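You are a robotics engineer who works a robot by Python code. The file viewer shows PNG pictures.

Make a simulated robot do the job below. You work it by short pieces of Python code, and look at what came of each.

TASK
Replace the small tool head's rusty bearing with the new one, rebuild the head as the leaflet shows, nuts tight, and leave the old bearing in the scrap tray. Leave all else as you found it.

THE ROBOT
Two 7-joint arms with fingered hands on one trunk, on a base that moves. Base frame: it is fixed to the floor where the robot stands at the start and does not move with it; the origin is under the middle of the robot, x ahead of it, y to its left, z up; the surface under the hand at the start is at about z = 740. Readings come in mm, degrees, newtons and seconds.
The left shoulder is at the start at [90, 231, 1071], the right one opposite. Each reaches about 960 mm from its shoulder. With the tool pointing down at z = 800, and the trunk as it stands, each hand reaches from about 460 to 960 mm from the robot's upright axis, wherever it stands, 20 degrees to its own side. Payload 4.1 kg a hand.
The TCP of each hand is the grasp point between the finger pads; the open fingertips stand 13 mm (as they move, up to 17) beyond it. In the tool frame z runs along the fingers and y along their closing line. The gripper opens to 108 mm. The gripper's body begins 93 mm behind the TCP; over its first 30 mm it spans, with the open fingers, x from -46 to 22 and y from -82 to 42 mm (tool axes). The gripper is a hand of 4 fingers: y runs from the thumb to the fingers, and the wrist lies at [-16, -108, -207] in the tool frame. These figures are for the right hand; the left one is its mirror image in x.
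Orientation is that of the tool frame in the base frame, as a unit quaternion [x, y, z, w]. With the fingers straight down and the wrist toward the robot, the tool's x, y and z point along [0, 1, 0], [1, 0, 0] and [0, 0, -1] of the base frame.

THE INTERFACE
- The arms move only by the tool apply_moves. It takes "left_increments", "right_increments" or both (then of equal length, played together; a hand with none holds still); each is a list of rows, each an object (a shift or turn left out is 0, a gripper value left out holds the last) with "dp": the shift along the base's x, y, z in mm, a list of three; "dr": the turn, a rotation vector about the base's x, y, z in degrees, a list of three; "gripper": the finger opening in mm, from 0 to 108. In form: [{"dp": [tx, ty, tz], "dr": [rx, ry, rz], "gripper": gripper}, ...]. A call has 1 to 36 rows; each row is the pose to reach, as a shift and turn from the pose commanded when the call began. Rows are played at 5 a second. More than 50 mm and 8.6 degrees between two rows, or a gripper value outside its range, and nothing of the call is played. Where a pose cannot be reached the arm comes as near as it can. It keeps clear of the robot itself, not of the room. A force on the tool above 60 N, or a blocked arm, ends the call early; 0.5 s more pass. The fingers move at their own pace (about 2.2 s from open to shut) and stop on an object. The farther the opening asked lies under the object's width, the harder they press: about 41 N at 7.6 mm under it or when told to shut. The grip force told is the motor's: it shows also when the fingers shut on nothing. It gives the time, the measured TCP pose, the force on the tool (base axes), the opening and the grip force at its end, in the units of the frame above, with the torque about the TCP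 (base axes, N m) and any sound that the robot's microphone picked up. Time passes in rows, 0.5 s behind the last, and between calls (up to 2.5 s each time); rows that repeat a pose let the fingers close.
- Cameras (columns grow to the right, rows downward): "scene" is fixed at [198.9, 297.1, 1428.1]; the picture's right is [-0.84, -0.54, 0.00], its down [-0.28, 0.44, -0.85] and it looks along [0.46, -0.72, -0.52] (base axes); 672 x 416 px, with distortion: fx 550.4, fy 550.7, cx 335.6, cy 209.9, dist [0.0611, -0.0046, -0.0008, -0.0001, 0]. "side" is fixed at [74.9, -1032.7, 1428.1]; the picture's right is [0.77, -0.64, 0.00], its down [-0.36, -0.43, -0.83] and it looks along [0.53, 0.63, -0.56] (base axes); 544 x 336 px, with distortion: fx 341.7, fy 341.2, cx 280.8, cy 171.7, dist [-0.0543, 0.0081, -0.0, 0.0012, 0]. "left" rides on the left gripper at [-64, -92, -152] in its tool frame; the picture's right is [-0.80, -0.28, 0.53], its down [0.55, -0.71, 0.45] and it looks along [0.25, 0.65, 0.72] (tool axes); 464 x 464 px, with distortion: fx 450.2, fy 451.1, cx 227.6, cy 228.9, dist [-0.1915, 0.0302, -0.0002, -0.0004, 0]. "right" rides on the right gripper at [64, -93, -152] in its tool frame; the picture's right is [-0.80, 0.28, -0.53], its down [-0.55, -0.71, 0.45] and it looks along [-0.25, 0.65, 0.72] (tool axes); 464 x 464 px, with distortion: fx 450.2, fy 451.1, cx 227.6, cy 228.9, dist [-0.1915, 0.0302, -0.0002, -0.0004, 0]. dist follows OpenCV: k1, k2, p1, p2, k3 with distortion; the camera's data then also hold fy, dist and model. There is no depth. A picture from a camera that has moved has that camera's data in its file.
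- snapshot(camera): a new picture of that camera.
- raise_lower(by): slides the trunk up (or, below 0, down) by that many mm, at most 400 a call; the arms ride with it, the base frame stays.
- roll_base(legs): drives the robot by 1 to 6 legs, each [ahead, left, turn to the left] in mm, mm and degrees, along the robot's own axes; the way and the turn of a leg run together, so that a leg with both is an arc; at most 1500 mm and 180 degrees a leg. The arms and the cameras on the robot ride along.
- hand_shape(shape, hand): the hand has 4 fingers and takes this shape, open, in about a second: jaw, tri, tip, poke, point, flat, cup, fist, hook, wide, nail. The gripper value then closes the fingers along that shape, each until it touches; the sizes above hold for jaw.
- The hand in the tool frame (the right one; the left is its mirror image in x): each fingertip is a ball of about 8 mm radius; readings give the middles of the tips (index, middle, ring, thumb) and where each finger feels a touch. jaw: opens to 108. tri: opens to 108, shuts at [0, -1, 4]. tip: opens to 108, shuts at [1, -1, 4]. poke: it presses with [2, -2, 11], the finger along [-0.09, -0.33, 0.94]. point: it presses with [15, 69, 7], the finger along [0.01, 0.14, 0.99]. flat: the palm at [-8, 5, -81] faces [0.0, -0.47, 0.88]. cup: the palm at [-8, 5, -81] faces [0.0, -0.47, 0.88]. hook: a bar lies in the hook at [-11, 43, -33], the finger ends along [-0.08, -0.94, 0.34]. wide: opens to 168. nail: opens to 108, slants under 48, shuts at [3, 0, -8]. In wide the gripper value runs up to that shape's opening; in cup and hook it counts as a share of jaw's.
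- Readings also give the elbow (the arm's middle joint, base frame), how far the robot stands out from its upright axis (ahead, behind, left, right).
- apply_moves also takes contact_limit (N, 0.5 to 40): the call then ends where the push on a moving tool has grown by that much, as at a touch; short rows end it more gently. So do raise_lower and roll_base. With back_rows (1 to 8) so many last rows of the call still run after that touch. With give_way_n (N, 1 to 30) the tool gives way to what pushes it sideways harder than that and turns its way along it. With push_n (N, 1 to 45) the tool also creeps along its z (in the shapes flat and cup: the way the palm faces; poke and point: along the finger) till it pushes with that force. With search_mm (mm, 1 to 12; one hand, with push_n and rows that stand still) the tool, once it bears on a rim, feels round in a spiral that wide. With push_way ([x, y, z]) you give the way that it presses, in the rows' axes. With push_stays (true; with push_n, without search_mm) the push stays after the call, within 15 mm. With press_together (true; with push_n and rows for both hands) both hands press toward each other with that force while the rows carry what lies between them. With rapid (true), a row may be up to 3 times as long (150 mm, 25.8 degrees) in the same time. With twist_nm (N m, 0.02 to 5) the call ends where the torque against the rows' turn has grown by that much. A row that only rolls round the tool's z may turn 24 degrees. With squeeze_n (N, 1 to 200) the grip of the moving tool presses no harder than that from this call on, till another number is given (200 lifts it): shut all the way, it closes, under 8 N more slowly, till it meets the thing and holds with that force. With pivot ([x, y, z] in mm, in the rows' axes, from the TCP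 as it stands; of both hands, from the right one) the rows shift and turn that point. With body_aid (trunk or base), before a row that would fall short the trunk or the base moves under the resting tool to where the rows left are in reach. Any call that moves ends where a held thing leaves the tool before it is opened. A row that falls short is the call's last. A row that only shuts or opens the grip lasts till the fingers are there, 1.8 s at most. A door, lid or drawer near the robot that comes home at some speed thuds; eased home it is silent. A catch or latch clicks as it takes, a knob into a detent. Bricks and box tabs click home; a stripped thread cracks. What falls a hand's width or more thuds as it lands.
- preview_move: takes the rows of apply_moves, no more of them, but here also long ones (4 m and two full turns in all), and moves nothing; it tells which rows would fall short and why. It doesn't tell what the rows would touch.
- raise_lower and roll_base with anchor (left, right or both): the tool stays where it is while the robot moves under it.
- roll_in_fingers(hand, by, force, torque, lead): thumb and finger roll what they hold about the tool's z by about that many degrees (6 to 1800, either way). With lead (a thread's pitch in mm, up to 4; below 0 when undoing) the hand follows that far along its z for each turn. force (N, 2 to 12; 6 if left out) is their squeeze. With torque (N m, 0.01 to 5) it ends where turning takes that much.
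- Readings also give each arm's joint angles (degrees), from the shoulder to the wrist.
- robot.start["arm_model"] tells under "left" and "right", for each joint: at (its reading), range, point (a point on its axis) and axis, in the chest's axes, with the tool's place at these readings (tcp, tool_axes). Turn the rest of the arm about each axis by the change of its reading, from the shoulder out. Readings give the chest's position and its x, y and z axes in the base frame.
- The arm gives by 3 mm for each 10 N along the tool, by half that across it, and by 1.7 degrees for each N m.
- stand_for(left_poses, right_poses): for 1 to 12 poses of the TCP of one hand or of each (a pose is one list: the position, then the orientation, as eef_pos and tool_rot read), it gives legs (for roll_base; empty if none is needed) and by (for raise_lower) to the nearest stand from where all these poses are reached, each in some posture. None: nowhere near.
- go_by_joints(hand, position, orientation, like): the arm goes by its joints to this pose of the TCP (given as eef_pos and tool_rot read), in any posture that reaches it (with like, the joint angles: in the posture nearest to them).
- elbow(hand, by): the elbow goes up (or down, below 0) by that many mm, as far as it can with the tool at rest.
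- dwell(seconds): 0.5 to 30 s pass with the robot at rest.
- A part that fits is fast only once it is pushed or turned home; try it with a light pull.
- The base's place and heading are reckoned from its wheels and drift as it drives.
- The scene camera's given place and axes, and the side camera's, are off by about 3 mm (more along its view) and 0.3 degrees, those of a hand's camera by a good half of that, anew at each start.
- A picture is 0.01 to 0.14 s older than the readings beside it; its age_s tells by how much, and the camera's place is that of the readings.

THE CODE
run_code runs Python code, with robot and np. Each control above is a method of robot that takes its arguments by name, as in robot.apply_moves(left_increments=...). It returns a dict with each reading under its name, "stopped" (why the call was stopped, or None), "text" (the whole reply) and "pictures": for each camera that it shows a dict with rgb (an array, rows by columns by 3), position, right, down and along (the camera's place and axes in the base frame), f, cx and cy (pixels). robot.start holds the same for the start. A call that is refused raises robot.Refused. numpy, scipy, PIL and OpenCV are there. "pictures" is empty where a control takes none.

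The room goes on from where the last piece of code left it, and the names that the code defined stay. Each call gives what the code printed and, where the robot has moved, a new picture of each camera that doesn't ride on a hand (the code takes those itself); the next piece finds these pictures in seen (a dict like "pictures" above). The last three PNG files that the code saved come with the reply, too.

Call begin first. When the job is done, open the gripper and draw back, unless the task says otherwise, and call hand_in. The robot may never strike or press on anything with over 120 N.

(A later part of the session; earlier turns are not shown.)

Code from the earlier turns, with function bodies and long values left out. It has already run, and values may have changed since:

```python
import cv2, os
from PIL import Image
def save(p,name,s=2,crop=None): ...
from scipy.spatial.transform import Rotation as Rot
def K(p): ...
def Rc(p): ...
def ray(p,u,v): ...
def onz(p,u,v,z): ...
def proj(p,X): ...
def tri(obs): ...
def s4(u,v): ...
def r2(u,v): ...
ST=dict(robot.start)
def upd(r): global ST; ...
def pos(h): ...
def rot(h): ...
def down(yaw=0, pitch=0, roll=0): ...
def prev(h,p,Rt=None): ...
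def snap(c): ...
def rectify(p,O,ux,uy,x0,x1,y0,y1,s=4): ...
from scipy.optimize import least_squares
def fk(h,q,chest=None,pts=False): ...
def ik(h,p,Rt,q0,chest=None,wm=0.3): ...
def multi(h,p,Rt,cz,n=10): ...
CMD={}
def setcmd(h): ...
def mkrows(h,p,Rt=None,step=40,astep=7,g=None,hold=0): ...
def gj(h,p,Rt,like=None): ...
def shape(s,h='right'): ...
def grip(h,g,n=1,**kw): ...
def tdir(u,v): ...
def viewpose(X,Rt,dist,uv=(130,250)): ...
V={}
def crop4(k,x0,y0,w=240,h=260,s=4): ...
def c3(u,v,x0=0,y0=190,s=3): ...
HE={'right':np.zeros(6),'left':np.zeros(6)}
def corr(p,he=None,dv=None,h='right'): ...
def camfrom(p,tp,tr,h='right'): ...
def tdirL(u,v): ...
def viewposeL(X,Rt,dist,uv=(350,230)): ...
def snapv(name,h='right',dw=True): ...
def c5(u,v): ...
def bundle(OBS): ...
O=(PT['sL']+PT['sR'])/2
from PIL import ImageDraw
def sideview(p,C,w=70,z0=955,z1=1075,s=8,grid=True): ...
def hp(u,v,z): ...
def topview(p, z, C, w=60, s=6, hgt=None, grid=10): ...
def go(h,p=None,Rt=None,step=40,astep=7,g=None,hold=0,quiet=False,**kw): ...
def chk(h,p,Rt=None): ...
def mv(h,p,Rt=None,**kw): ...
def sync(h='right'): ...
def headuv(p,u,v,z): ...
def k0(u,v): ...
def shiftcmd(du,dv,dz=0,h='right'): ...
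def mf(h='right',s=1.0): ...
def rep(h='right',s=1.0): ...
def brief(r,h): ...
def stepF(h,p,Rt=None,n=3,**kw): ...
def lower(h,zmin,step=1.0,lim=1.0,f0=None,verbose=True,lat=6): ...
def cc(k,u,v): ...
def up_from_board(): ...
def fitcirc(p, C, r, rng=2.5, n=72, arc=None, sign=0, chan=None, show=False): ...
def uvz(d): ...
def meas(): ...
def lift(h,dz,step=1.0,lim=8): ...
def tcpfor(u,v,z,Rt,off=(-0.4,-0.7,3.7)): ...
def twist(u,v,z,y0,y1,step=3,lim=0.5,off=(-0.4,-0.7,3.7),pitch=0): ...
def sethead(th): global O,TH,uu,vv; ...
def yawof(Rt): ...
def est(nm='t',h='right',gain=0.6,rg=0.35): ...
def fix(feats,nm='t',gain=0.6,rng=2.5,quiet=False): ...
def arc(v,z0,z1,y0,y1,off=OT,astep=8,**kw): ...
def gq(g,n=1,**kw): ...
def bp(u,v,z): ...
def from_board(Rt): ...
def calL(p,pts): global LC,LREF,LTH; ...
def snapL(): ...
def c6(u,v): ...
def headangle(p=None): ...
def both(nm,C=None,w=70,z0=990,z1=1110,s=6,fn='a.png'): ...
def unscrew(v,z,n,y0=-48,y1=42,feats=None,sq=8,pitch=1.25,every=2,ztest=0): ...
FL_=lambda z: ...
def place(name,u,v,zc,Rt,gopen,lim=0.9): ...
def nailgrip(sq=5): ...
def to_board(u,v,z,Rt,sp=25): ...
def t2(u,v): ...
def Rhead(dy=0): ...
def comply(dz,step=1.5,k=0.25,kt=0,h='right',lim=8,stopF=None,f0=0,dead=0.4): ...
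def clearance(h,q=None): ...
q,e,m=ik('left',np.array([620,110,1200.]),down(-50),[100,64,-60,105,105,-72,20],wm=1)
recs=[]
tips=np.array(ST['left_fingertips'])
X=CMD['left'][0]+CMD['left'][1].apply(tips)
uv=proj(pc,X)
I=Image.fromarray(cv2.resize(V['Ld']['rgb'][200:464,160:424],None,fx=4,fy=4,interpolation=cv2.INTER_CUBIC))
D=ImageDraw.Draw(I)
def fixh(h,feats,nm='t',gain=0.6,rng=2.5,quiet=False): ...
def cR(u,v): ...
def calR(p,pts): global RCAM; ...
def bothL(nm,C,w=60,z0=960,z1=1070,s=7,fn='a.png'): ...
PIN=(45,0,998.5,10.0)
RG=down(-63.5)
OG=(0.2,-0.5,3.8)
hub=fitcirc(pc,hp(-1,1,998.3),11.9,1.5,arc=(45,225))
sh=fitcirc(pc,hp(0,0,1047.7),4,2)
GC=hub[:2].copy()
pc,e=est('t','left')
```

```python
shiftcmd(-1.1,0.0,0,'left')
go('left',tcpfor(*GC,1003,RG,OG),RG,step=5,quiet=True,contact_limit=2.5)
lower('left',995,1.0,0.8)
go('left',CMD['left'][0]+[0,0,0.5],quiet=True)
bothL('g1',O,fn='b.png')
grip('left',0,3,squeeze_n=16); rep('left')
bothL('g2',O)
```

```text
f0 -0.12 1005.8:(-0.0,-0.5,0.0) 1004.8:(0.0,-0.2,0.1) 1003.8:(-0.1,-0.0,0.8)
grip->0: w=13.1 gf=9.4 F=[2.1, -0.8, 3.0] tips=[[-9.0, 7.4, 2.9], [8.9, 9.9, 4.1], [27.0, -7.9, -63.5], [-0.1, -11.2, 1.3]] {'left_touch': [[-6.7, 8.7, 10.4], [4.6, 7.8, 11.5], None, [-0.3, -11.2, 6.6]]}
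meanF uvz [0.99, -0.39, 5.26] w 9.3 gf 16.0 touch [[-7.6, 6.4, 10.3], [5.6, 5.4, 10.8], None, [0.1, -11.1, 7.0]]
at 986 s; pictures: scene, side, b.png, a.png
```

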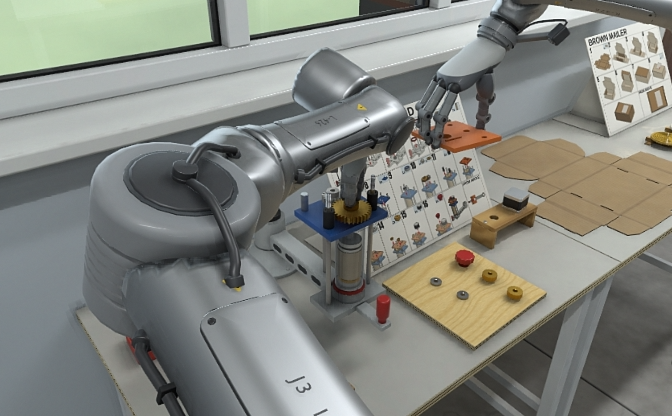

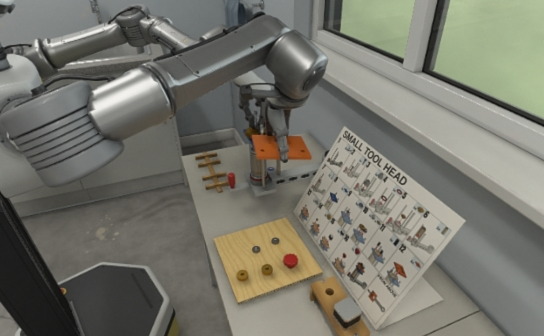

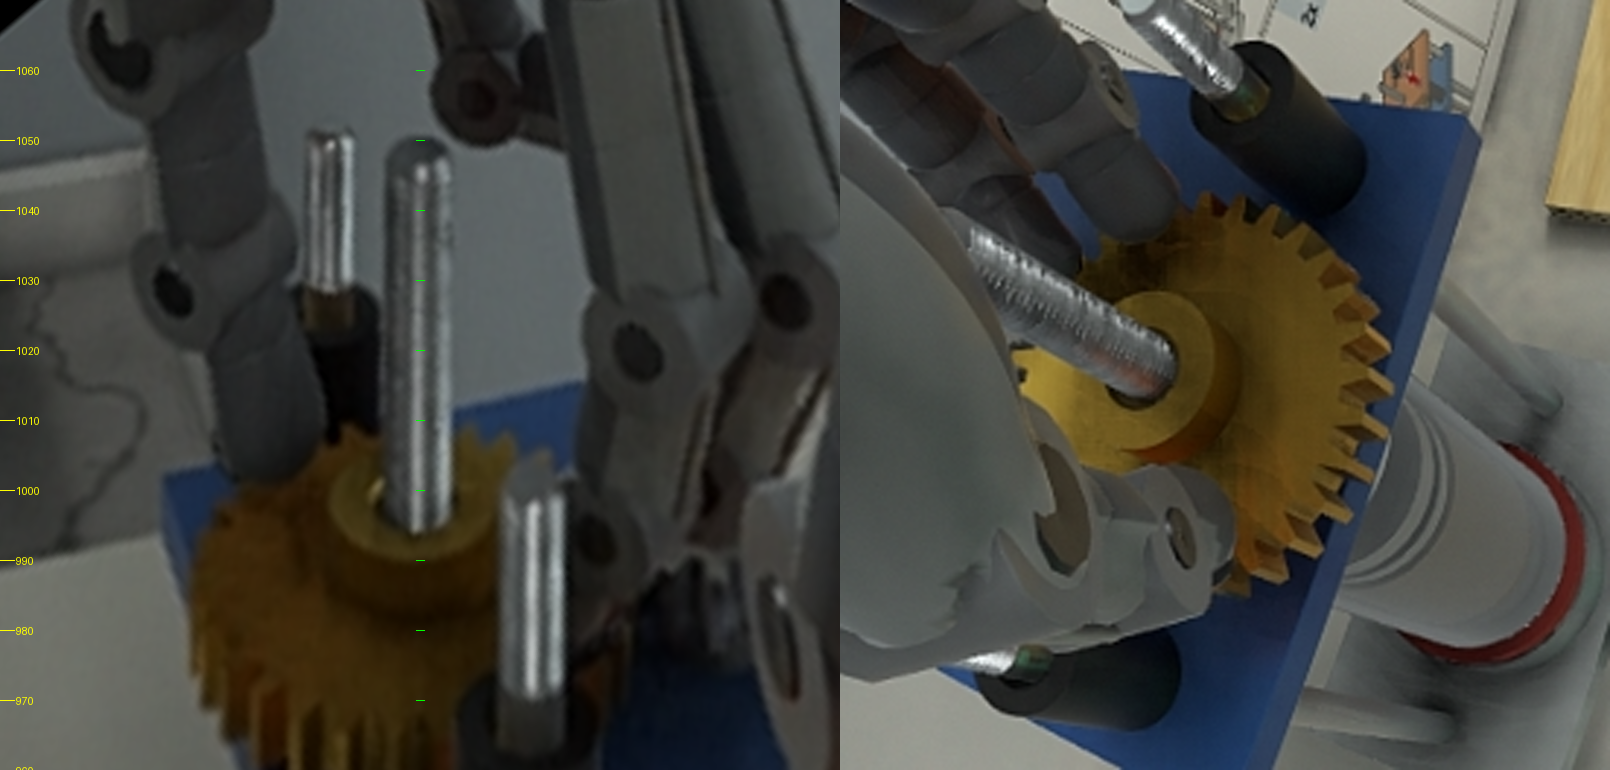

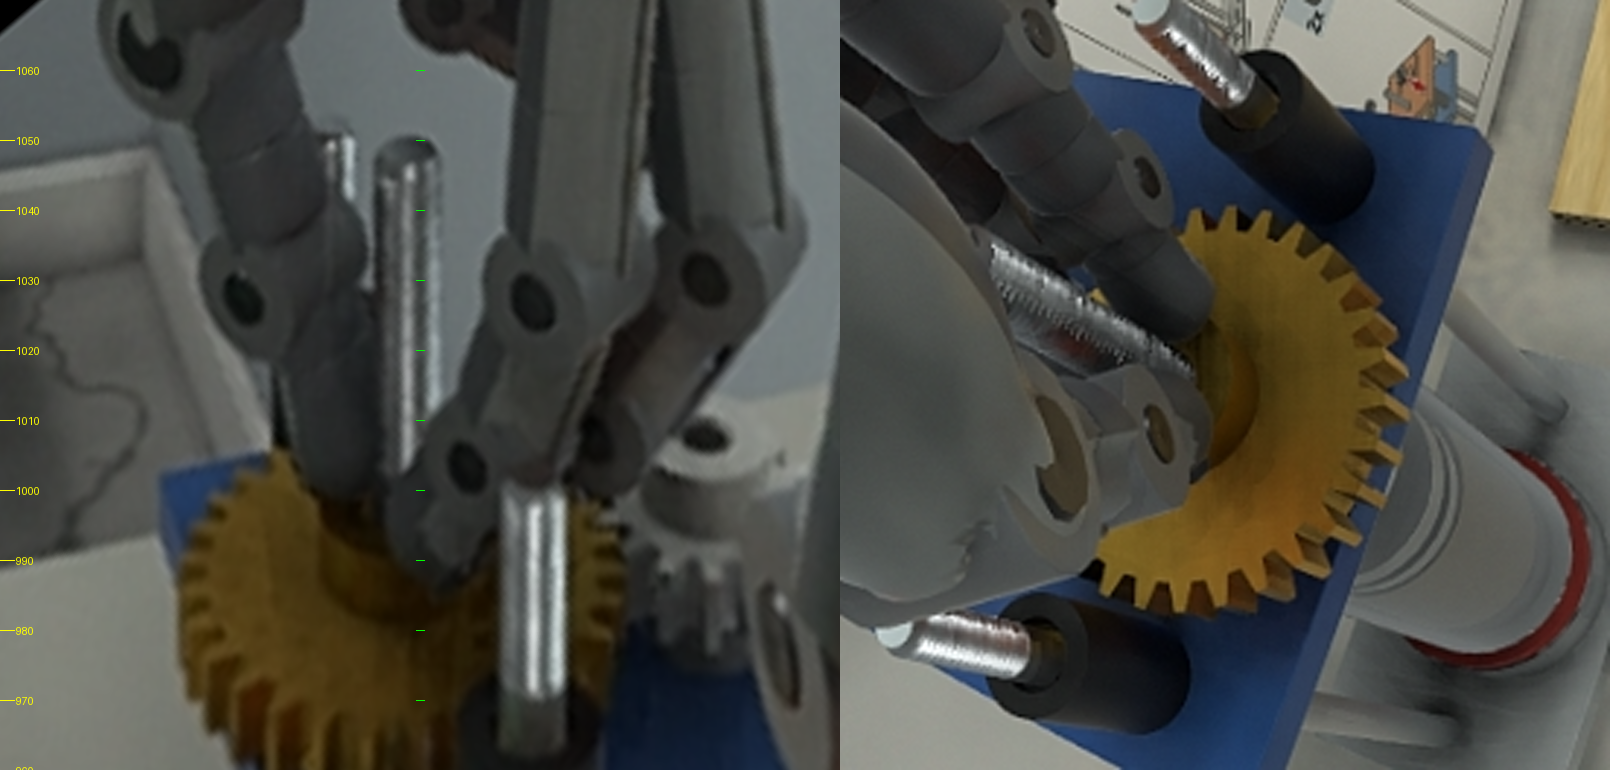

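```python
grip('left',36,2)
go('left',tcpfor(*GC,1060,RG,OG),RG,step=8,quiet=True,contact_limit=3)
RG=Rhead(-48); OG=(1.0,-0.7,3.6)
go('left',tcpfor(-1,1,1062,RG,OG),RG,g=76,hold=5,quiet=True)
pc=fixh('left',[PIN],gain=0.5)
hub=fitcirc(pc,hp(-1,1,998.3),11.9,2,arc=(45,225)); print('hub',hub,ST['left_fingertips'])
sp=[fitcirc(pc,hp(0,v,999.6),8.8,2) for v in (-44,44)]; print(sp)
save(topview(pc,989.5,hp(15,0,0),65,7),'b.png',1); snapv('gear0','left'); V['gear0c']=pc
```

```text
grip->36: w=35.4 gf=0.0 F=[0.4, -0.2, 0.4] tips=[[-8.7, 25.5, 4.4], [9.9, 26.1, 3.9], [27.0, -8.0, -59.6], [2.5, -27.7, 3.0]] {}
fix: readings off [1.7 0.1 0.1] features [[-0.17, 0.37, 9.94, 0.94]]
hub [-1.1  1.3 11.7  0.9] [[-9.5, 45.5, 3.8], [10.2, 45.9, 4.7], [27.0, -8.0, -59.6], [4.6, -46.0, 2.6]]
[array([ -0.6, -43.6,   8.9,   0.7]), array([ 1.4, 44.5,  8.2,  0.3])]
at 993 s; pictures: scene, side, b.png
```

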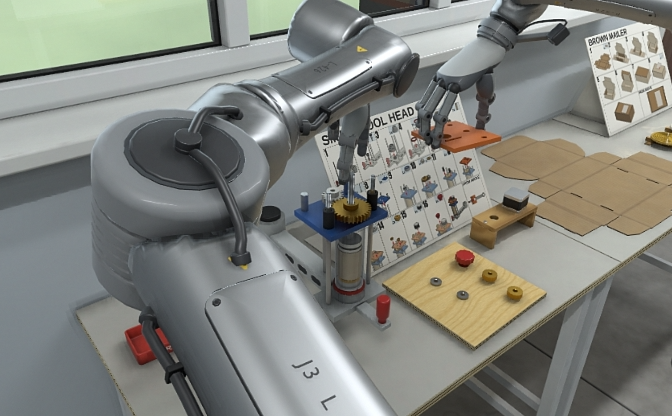

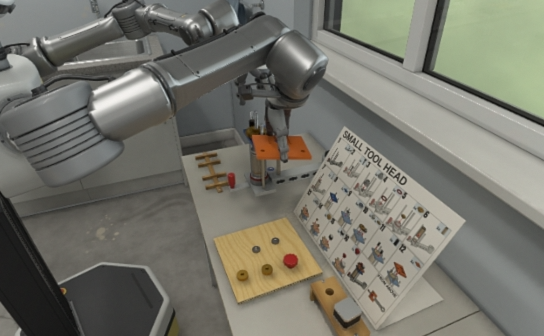

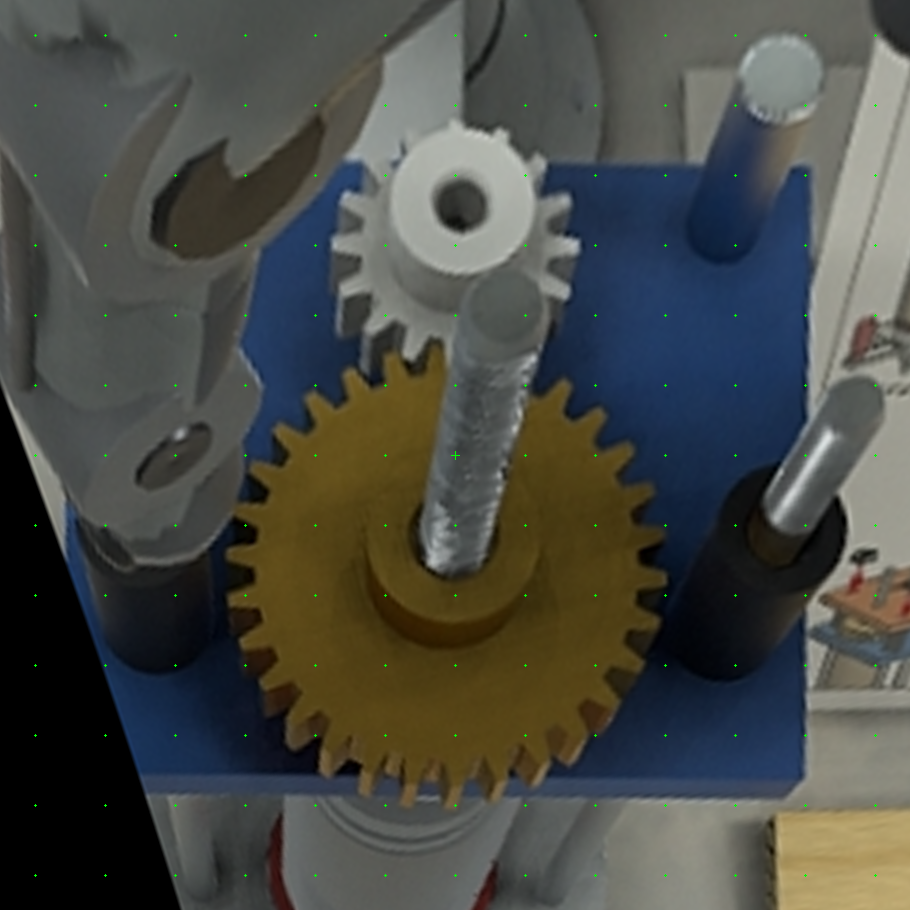

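```python
RG=Rhead(-51); GC=np.array([-1.2,1.2]); OG=(0.7,-0.7,3.6)
go('left',tcpfor(*GC,1035,RG,OG),RG,step=8,quiet=True,contact_limit=2.5)
pc=fixh('left',[(-1.1,1.3,998.3,11.75,dict(arc=(45,225)))],gain=0.3,rng=2)
go('left',tcpfor(*GC,1005,RG,OG),RG,step=5,quiet=True,contact_limit=2)
pc=fixh('left',[(-1.1,1.3,998.3,11.75,dict(arc=(45,225)))],gain=0.3,rng=2)
go('left',tcpfor(*GC,1003,RG,OG),RG,quiet=True)
lower('left',tcpfor(*GC,985.3,RG,OG)[2],2.0,0.9,lat=1.5); rep('left')
bothL('g3',O)
```

```text
fix: readings off [0.2 0.1 0.8] features [[0.27, -0.46, 11.91, 0.99]]
fix: readings off [ 0.7  0.3 -0.4] features [[-0.31, -0.23, 11.89, 1.0]]
f0 0.02 1004.6:(-0.3,0.3,-0.3) 1002.6:(0.0,-0.1,0.3) 1000.6:(0.1,0.4,-0.2) 998.6:(0.4,-0.0,0.1) 996.6:(-0.0,0.0,0.2) 994.6:(0.0,0.0,-0.0) 992.6:(-0.3,0.2,-0.0) 990.6:(-0.0,-0.1,0.2) 988.9:(-0.2,0.0,0.0)
meanF uvz [-0.3, -0.13, -0.18] w 79.1 gf 0.0 touch None
at 1012 s; pictures: scene, side, a.png
```

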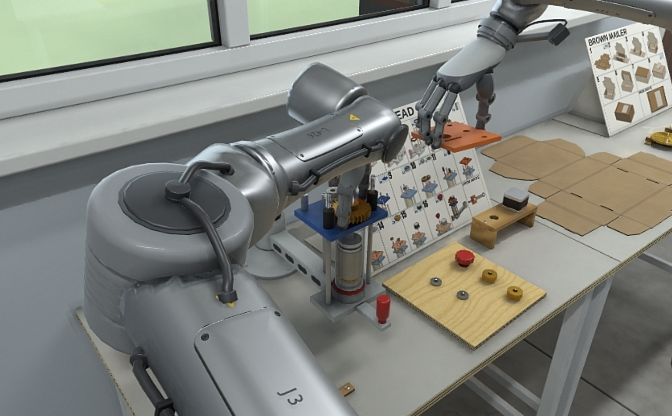

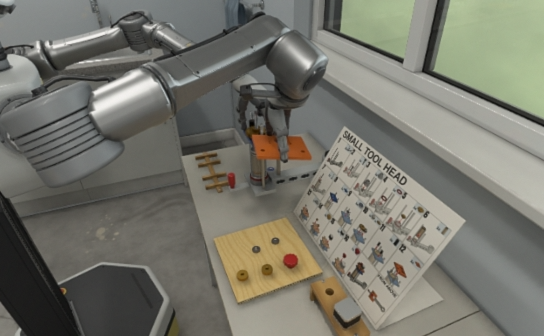

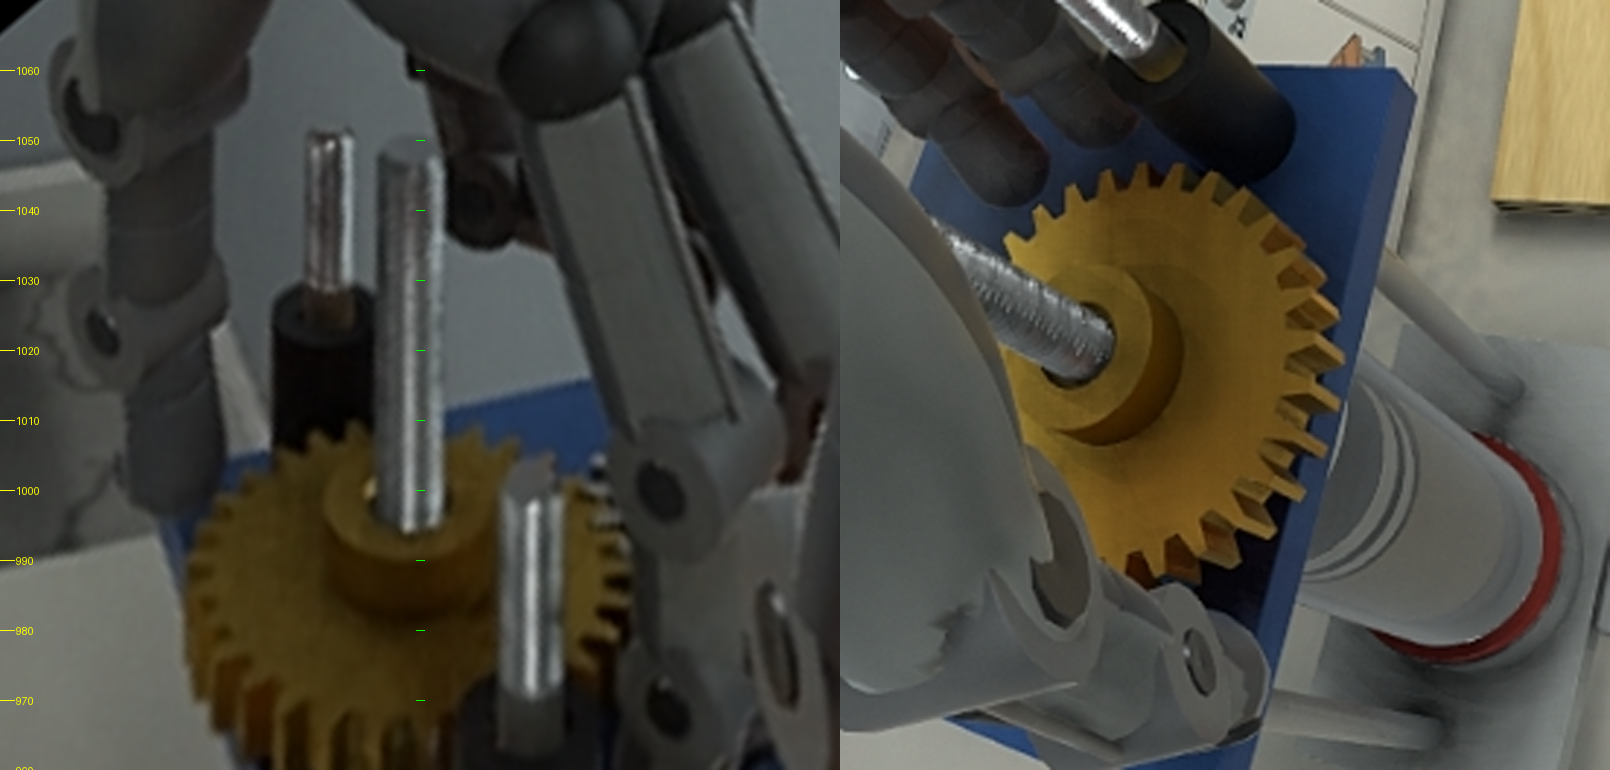

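```python
grip('left',0,3,squeeze_n=14); rep('left'); snapv('gear_grip','left'); GEAR_POSE=CMD['left']
comply(14,1.5,0.25,0,h='left',lim=9); rep('left')
bothL('g4',O); GEAR_REF={14:(CMD['left'],V['g4'])}
```

```text
grip->0: w=49.1 gf=13.7 F=[0.4, -0.7, 0.0] tips=[[-10.0, 28.9, 4.0], [8.9, 30.6, 4.5], [27.4, -5.9, -69.2], [3.9, -36.5, 3.1]] {'left_touch': [[-7.8, 24.7, 3.7], [9.8, 25.5, 3.9], None, [4.2, -31.7, 2.9]]}
meanF uvz [0.74, -0.35, -0.22] w 49.2 gf 13.9 touch [[-8.2, 24.8, 4.2], [9.7, 26.1, 3.8], None, [3.7, -30.9, 2.9]]
990.4:[0.6, -0.1, -0.1] 991.9:[-0.1, -0.3, -1.0] 993.4:[-0.0, -0.1, -2.5] 994.9:[0.1, -0.4, -2.7] 996.4:[-0.3, -0.2, -2.0] 997.9:[-0.1, -0.2, -3.0] 999.4:[0.1, -0.1, -2.8] 1000.9:[-0.3, -0.1, -2.6] 1002.4:[-0.1, -0.1, -2.7] 1002.9:[-0.1, -0.7, -2.7]
meanF uvz [-0.4, 0.04, -2.3] w 48.3 gf 14.0 touch [[-7.3, 25.0, 3.8], [9.0, 24.7, 4.0], None, [4.5, -30.2, 3.6]]
at 1030 s; pictures: scene, side, a.png
```

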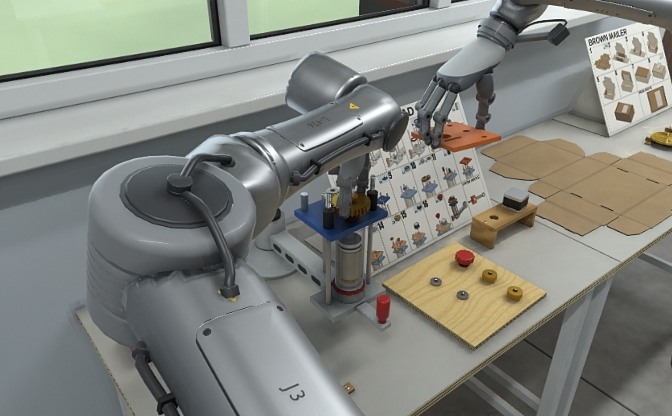

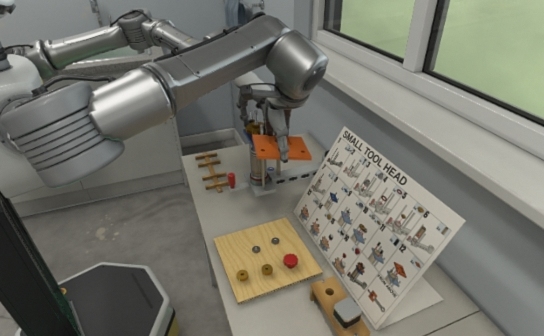

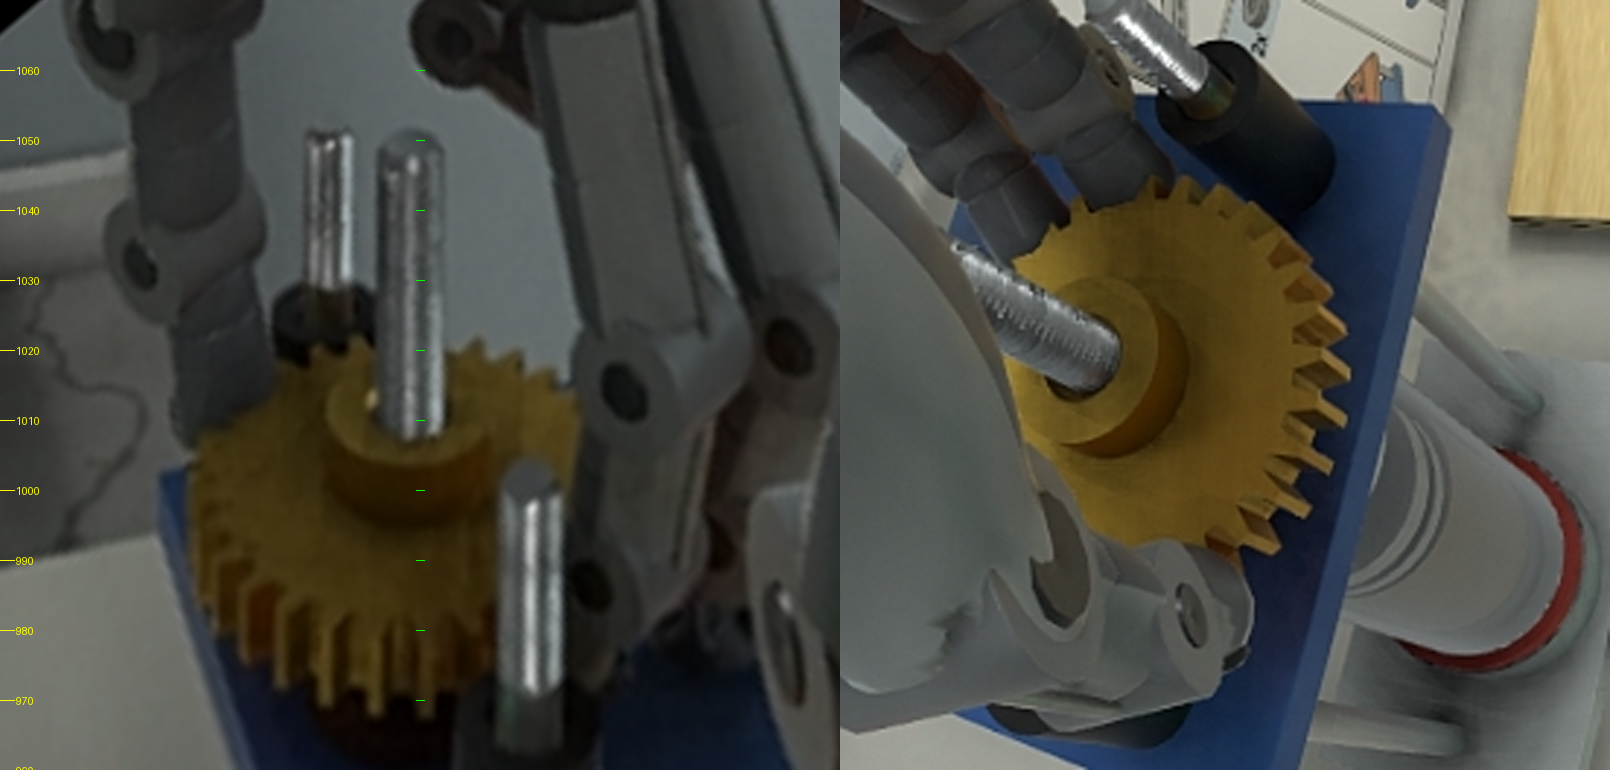

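```python
comply(62,4,0.25,0,h='left',lim=7); rep('left')
bothL('g5',O,z0=960,z1=1090,s=6); GEAR_REF[76]=(CMD['left'],V['g5'])
print(uvz(CMD['left'][0]-GEAR_POSE[0])); GEAR_TOP=CMD['left']
go('left',CMD['left'][0]+[0,0,25],step=8,quiet=True); rep('right')
```

```text
1006.9:[0.6, -0.4, -2.2] 1010.9:[0.2, -0.2, -2.3] 1014.9:[-0.2, -0.3, -2.2] 1018.9:[-0.0, -0.1, -2.6] 1022.9:[-0.3, -0.3, -2.6] 1026.9:[-0.0, -0.2, -2.2] 1030.9:[-0.2, -0.1, -2.6] 1034.9:[0.3, -0.2, -2.4] 1038.9:[0.2, -0.3, -2.7] 1042.9:[0.0, 0.1, -2.0] 1046.9:[0.0, -0.1, -2.4] 1050.9:[0.1, -0.0, -2.3] 1054.9:[-0.3, -0.0, -2.5] 1058.9:[0.3, -0.4, -2.4] 1062.9:[-0.4, -0.0, -2.6] 1064.9:[0.1, 0.5, -2.1]
meanF uvz [0.05, 0.16, -2.4] w 49.0 gf 14.0 touch [[-7.9, 24.1, 4.2], [7.9, 24.9, 4.6], None, [4.1, -31.8, 3.4]]
[ 0.6 -0.6 76. ]
meanF uvz [-0.07, -0.01, -2.19] w 91.4 gf 18.1 touch [[9.3, 47.3, 4.8], [-9.5, 49.3, 4.4], [-29.5, 48.8, 7.2], [-6.1, -47.1, 2.2]]
at 1054 s; pictures: scene, side, a.png
```

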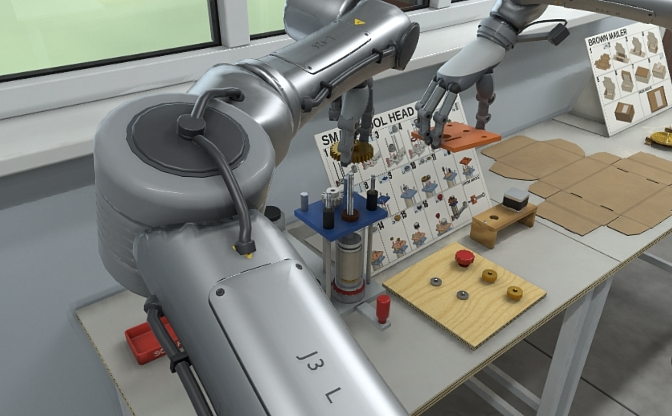

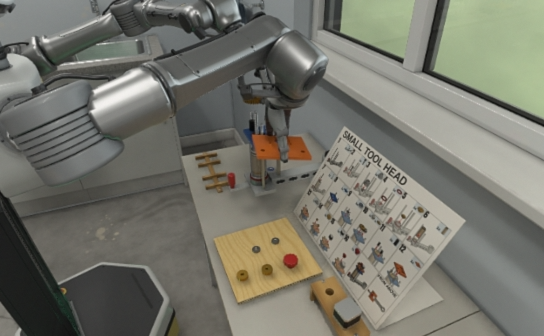

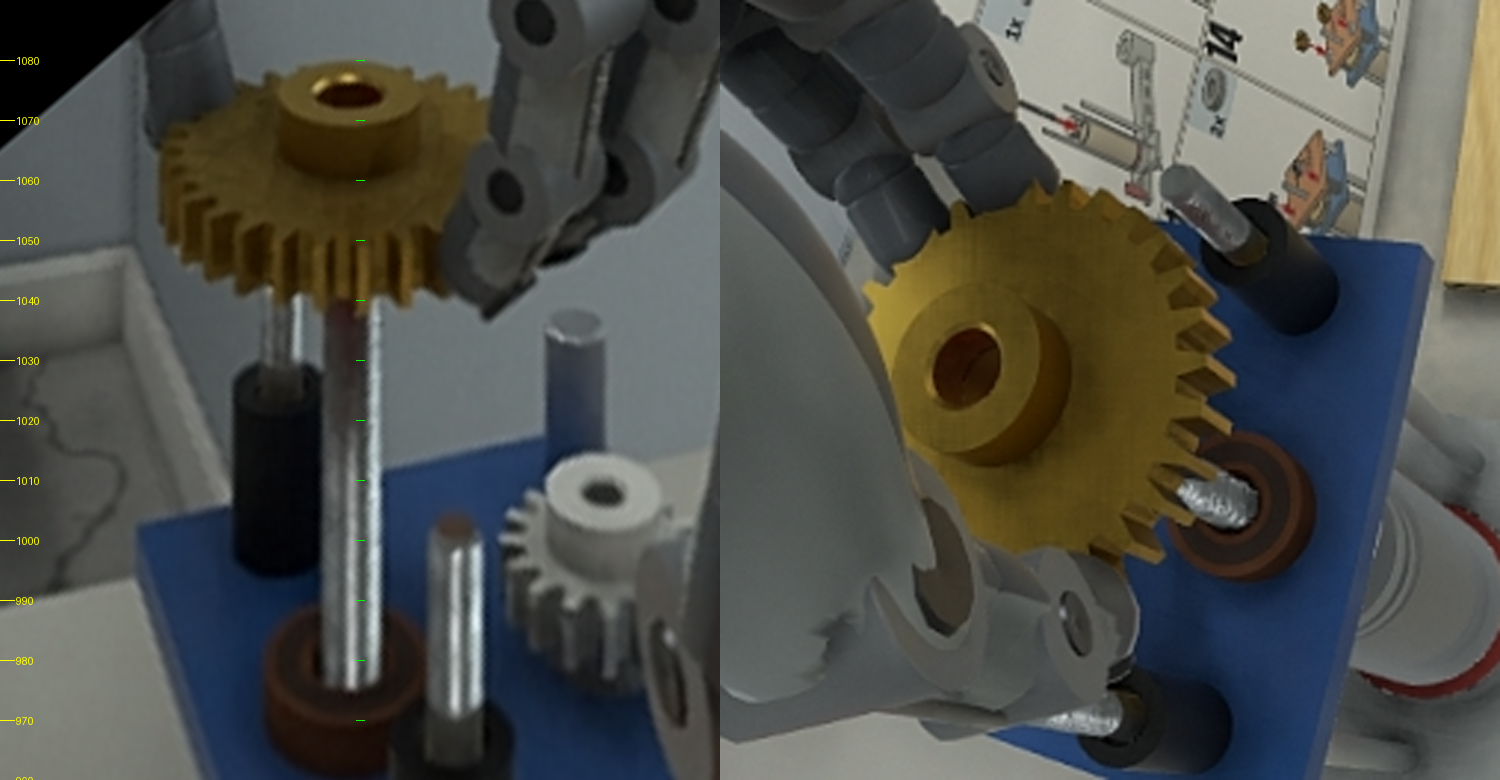

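```python
print(ST['right_fingertips'],ST['right_touch'])
now=snap('right')
save(np.hstack([p['rgb'][160:464,30:330] for p in (V['p5'],V['R1'],V['Rg3'],now)]),'a.png',1.4)
```

```text
[[9.1, 51.1, 5.5], [-10.1, 51.3, 3.7], [-27.0, 46.9, -0.3], [-5.9, -50.8, 2.9]] [[9.3, 47.3, 4.8], [-9.5, 49.3, 4.4], [-29.5, 48.8, 7.2], [-6.1, -47.1, 2.2]]
at 1054 s; pictures: a.png
```

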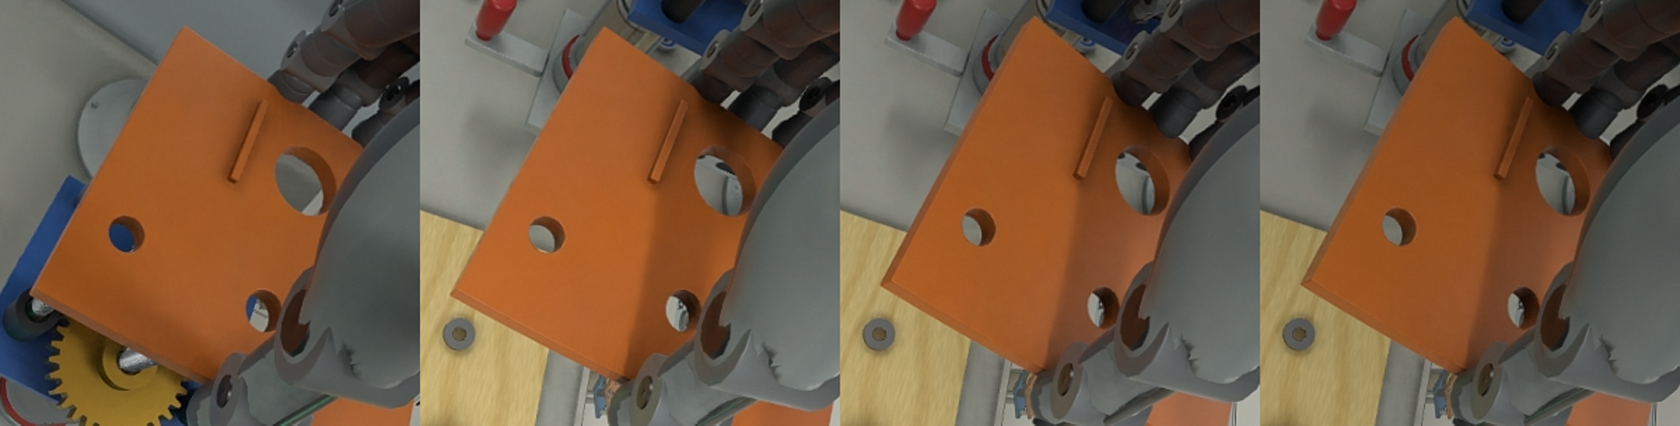

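```python
def toolcam(p,h='right'):
    q=camfrom(p,np.zeros(3),Rot.identity(),h); return corr(q,h=h)
def plate_edges():
    E=[]
    def circ(cu,cv,r,n):
        for t in np.linspace(0,2*np.pi,n,endpoint=False): E.append((cu+r*np.cos(t),cv+r*np.sin(t),0,np.cos(t),np.sin(t)))
    circ(45,0,11.8,40); circ(0,44,4.9,24); circ(0,0,5.7,24)
    return np.array(E)
save(np.hstack([V[k]['rgb'][160:464,30:200] for k in ('R1','Rg0','Rg1','Rg2','Rg3','Rg4','Rg5')]),'a.png',1.4)
for k in ('R1','Rg0','Rg1','Rg2','Rg3','Rg4','Rg5'):
    im=V[k]['rgb'].astype(int); m=((im[...,0]-im[...,2])>70)&((im[...,0]-im[...,1])>40)&(im[...,1]>50); m[:170]=0; m[:,330:]=0
    ys,xs=np.nonzero(cv2.morphologyEx(m.astype('u1'),cv2.MORPH_OPEN,np.ones((3,3),'u1'))[300:420]); print(k,xs.min(),ys[xs==xs.min()].mean()+300)
save(now,'b.png',3,(30,150,330,464))
```

```text
R1 52 370.0
Rg0 53 368.5
Rg1 53 369.0
Rg2 59 362.5
Rg3 59 362.5
Rg4 60 362.0
Rg5 59 362.0
at 1054 s; pictures: a.png, b.png
```

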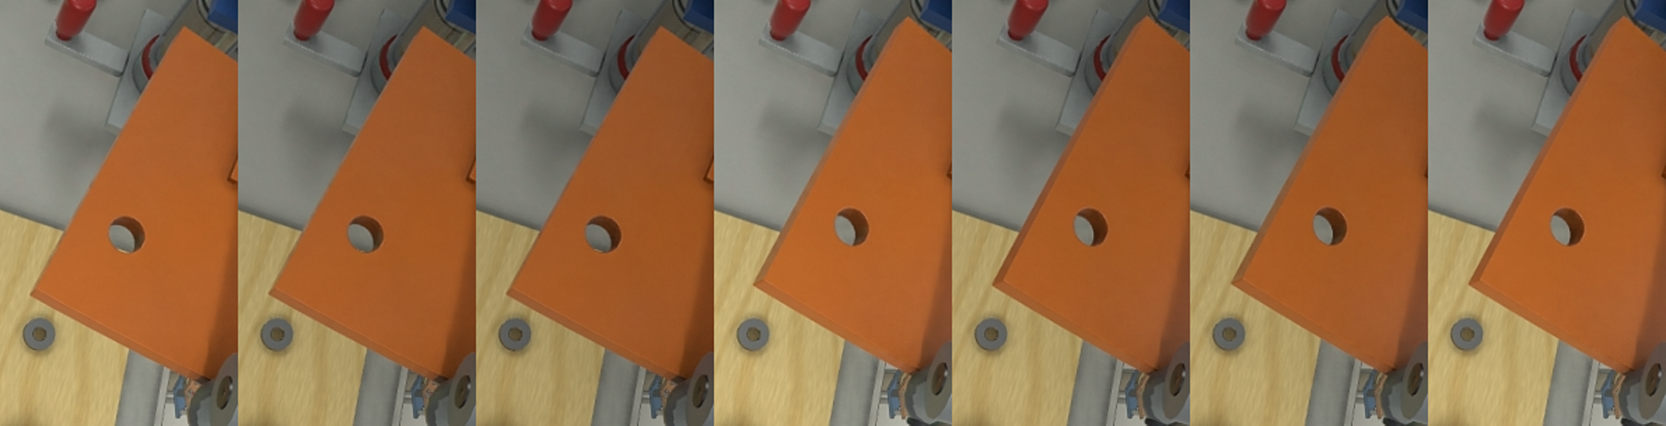

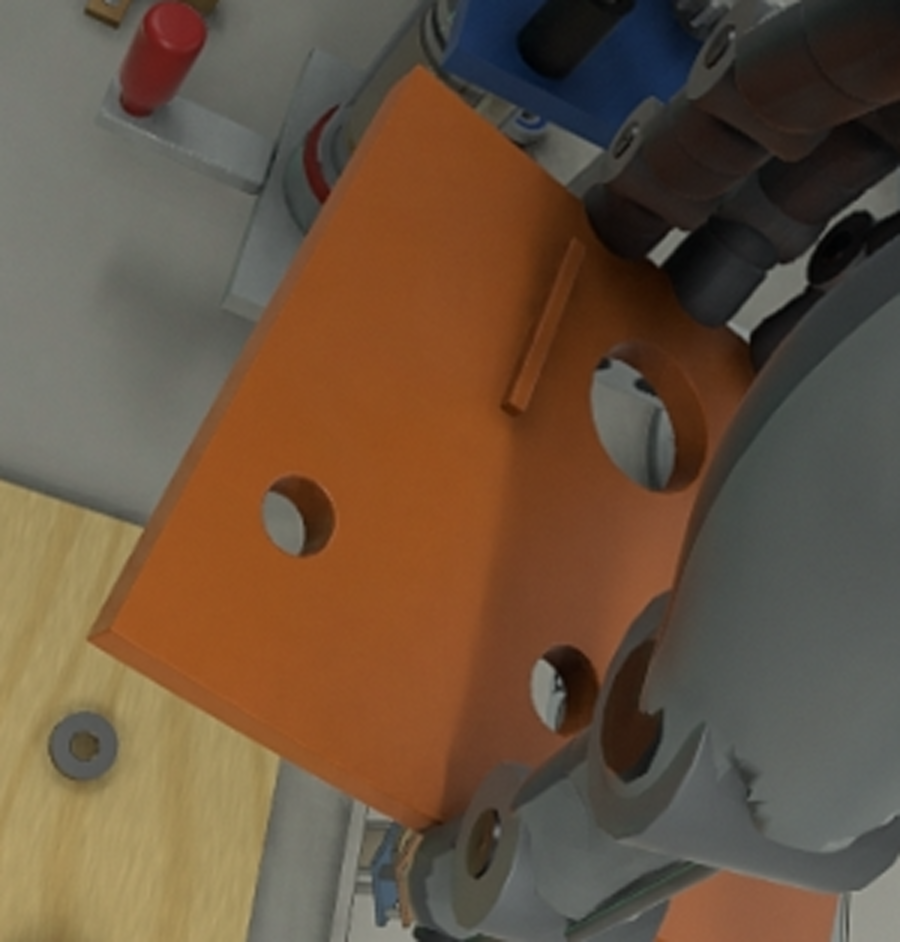

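```python
def platepose(p,pts):
    c=toolcam(p)
    # plate (u,v,depth) -> tool: x=v-8, y=u-22.9, z=-0.9+depth
    def T(x,P_):
        P_=np.array(P_,float); b=np.stack([P_[...,1],P_[...,0]-22.9,P_[...,2]],-1); return Rot.from_rotvec(np.radians(x[3:])).apply(b)+x[:3]
    f=lambda x: np.r_[np.ravel([proj(c,T(x,X))[0]-uv for X,uv in pts])]
    s=least_squares(f,[-8,0,-1,0,0,0]); print('plate in tool: t',np.round(s.x[:3],2).tolist(),'rot',np.round(s.x[3:],2).tolist(),'rms',np.sqrt(np.mean(s.fun**2)).round(2)); return s.x
def cb(u,v): return c3(u,v,30,150,3)
xp=platepose(now,[((-25,58,0),cb(112,634)),((-25,58,8),cb(88,638)),((70.7,58,0),cb(420,67)),((0,44,0),cb(299,516)),((0,0,0),cb(564,690)),((45,0,0),cb(649,417))])
def cp(u,v): return (60+(u-1080+.5)/(840/264)-.5,200+(v+.5)/(840/264)-.5)
def cq(u,v): return c3(u,v,30,160,1.4)
x0=platepose(V['p4'],[((0,44,0),cp(1272,405)),((0,0,0),cp(1585,579)),((45,0,0),cp(1678,284)),((70.7,58,0),cq(184,26)),((-25,58,0),cq(35,288))])
```

```text
plate in tool: t [-9.46, 2.02, 5.17] rot [-0.11, 8.69, -0.73] rms 0.88
plate in tool: t [-8.21, -0.82, 0.82] rot [-0.43, 0.06, -0.37] rms 0.75
at 1054 s; pictures: none, as the robot has not moved
```

```python
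Rpl=Rot.from_rotvec(np.radians([0,8.7,-0.7])); tpl=np.array([-9.3,1.0,4.5])
def R_for_plate(yaw): return down(yaw)*Rpl.inv()
def tcp_for_plate(C,yaw):  # C: centre of the plate's underside
    Rt=R_for_plate(yaw); return np.array(C)-Rt.apply(tpl+Rpl.apply([0,0,8])),Rt
def smooth(h,p,Rt,vmax=14,amax=3.0):
    p0,Rq=CMD[h]; dp=np.array(p,float)-p0; dr=(Rt*Rq.inv()).as_rotvec(degrees=True)
    n=int(min(36,max(4,np.ceil(1.57*np.linalg.norm(dp)/vmax),np.ceil(1.57*np.linalg.norm(dr)/amax))))
    s=(1-np.cos(np.pi*np.arange(1,n+1)/n))/2
    rows=[{'dp':(dp*k).tolist(),'dr':(dr*k).tolist()} for k in s]
    t=robot.preview_move(**{h+'_increments':rows})['text']
    if 'every row is in reach' not in t: print(t); raise RuntimeError('preview')
    r=upd(robot.apply_moves(**{h+'_increments':rows}))
    if r['stopped'] or 'out of reach' in r['text']: brief(r,h); setcmd(h); raise RuntimeError('stopped')
    CMD[h]=(np.array(p,float),Rt); return r
smooth('right',*tcp_for_plate(bp(-30,-300,930),35)); rep()
smooth('right',*tcp_for_plate(bp(10,-400,860),-18.5)); rep()
pc,e=est('pl_rack',gain=1); save(V['pl_rack'],'r.png',2); print(ST['right_joint angles'])
```

```text
meanF uvz [0.28, -0.14, -2.19] w 91.5 gf 17.9 touch [[8.8, 47.6, 4.8], [-10.4, 48.8, 4.2], [-29.8, 49.2, 7.9], [-5.5, -47.0, 1.9]]
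meanF uvz [-0.08, -0.05, -2.39] w 91.6 gf 18.1 touch [[7.6, 48.1, 4.8], [-10.0, 48.3, 4.1], [-31.4, 48.9, 8.1], [-5.3, -47.3, 2.1]]
[30.5, 117.8, -71.9, 112.2, 47.0, -22.0, 67.3]
at 1066 s; pictures: scene, side, r.png
```

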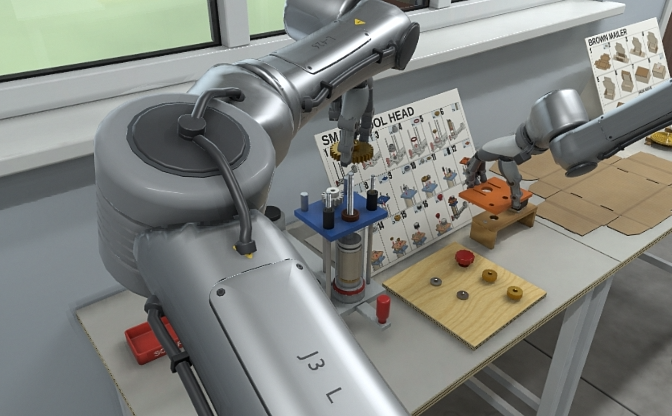

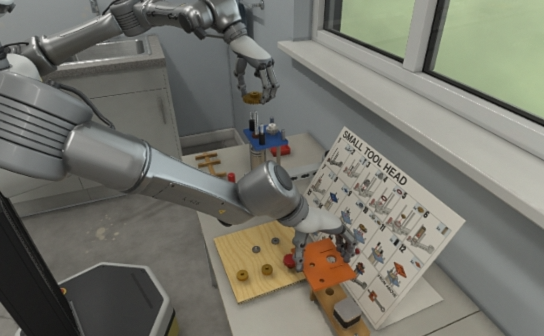

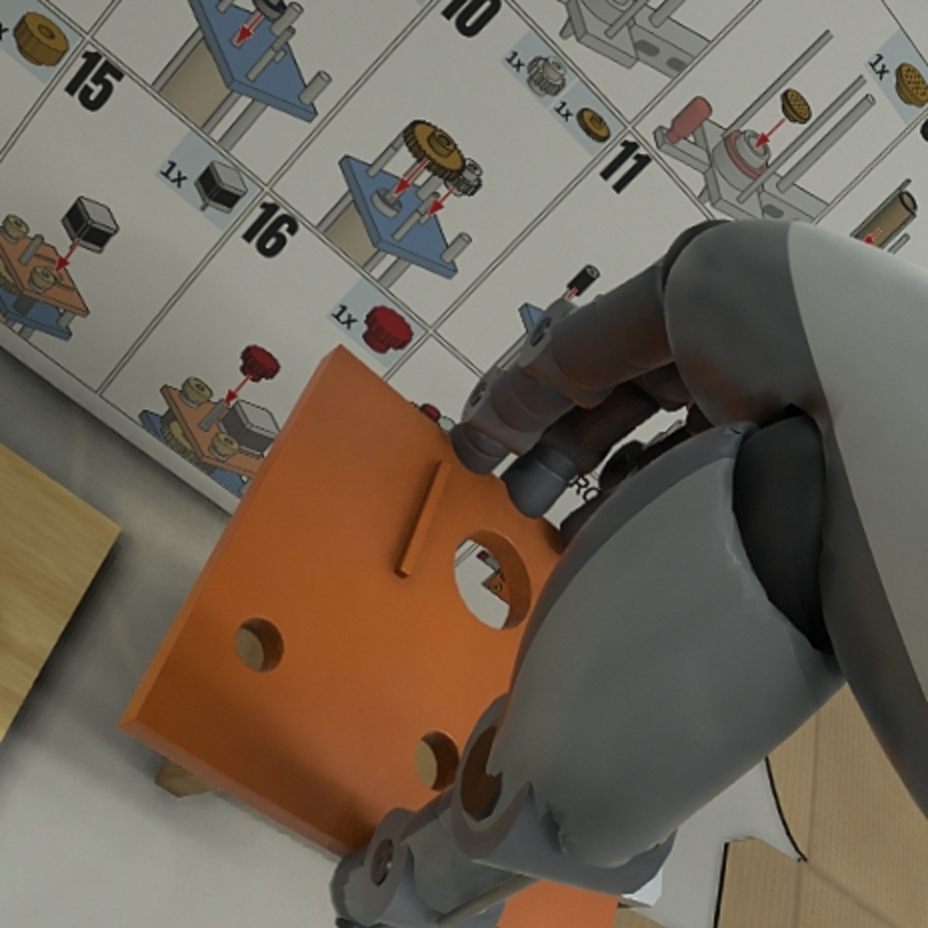

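```python
PLC=(19,-408.5)
smooth('right',*tcp_for_plate(bp(*PLC,840),-18.5)); pc,e=est(gain=0.6); print(e)
t,Rt=tcp_for_plate(bp(*PLC,802),-18.5)
go('right',t,Rt,step=4,contact_limit=1.5); pc,e=est(gain=0.5); print(e)
t,Rt=tcp_for_plate(bp(*PLC,800),-18.5); go('right',t,Rt,quiet=True)
print(t); lower('right',t[2]-12,0.8,2.6); rep(); print(ST['right_wrist_torque'])
snapv('pl_down'); save(V['pl_down'],'r.png',2)
sd=snap('side'); save(sd,'a.png',8,(280,240,390,336))
sc=snap('scene'); save(sc,'b.png',7,(430,150,570,270))
```

```text
[1.4 0.4 0.6]
t=1070.8 stop=None pos=[ 461.5 -718.7  814.5] F=[ 0.7 -1.  -2.6] T=[0.0, -0.01, 0.02] w=90.9 gf=17.6 | 
   err [ 0.5 -0.2  1.5] [ 0.1 -0.  -0.2] q [ 28 111 -74 106  36 -20  76]
[1.1 0.4 1.5]
[ 461.  -718.5  811. ]
f0 -2.2 810.2:(0.1,-0.1,-2.3) 809.4:(-0.3,0.1,-2.4) 808.6:(0.1,0.0,-1.9) 807.8:(0.2,0.0,-2.2) 807.0:(0.2,0.2,-2.2) 806.2:(0.4,0.1,-2.1) 805.4:(-0.1,0.0,-2.1) 804.6:(-0.1,0.4,-2.0) 803.8:(-0.1,0.2,-1.2) 803.0:(0.1,0.4,0.0) 802.2:(0.5,-0.1,0.4) 801.4:(-0.8,-0.6,2.8)
meanF uvz [-0.36, -0.55, 2.61] w 91.2 gf 18.0 touch [[8.7, 48.0, 5.5], [-10.7, 49.2, 3.9], [-29.2, 47.7, 7.4], [-6.4, -47.3, 2.9]]
[-0.11, -0.16, -0.02]
at 1089 s; pictures: scene, side, r.png, a.png, b.png
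```

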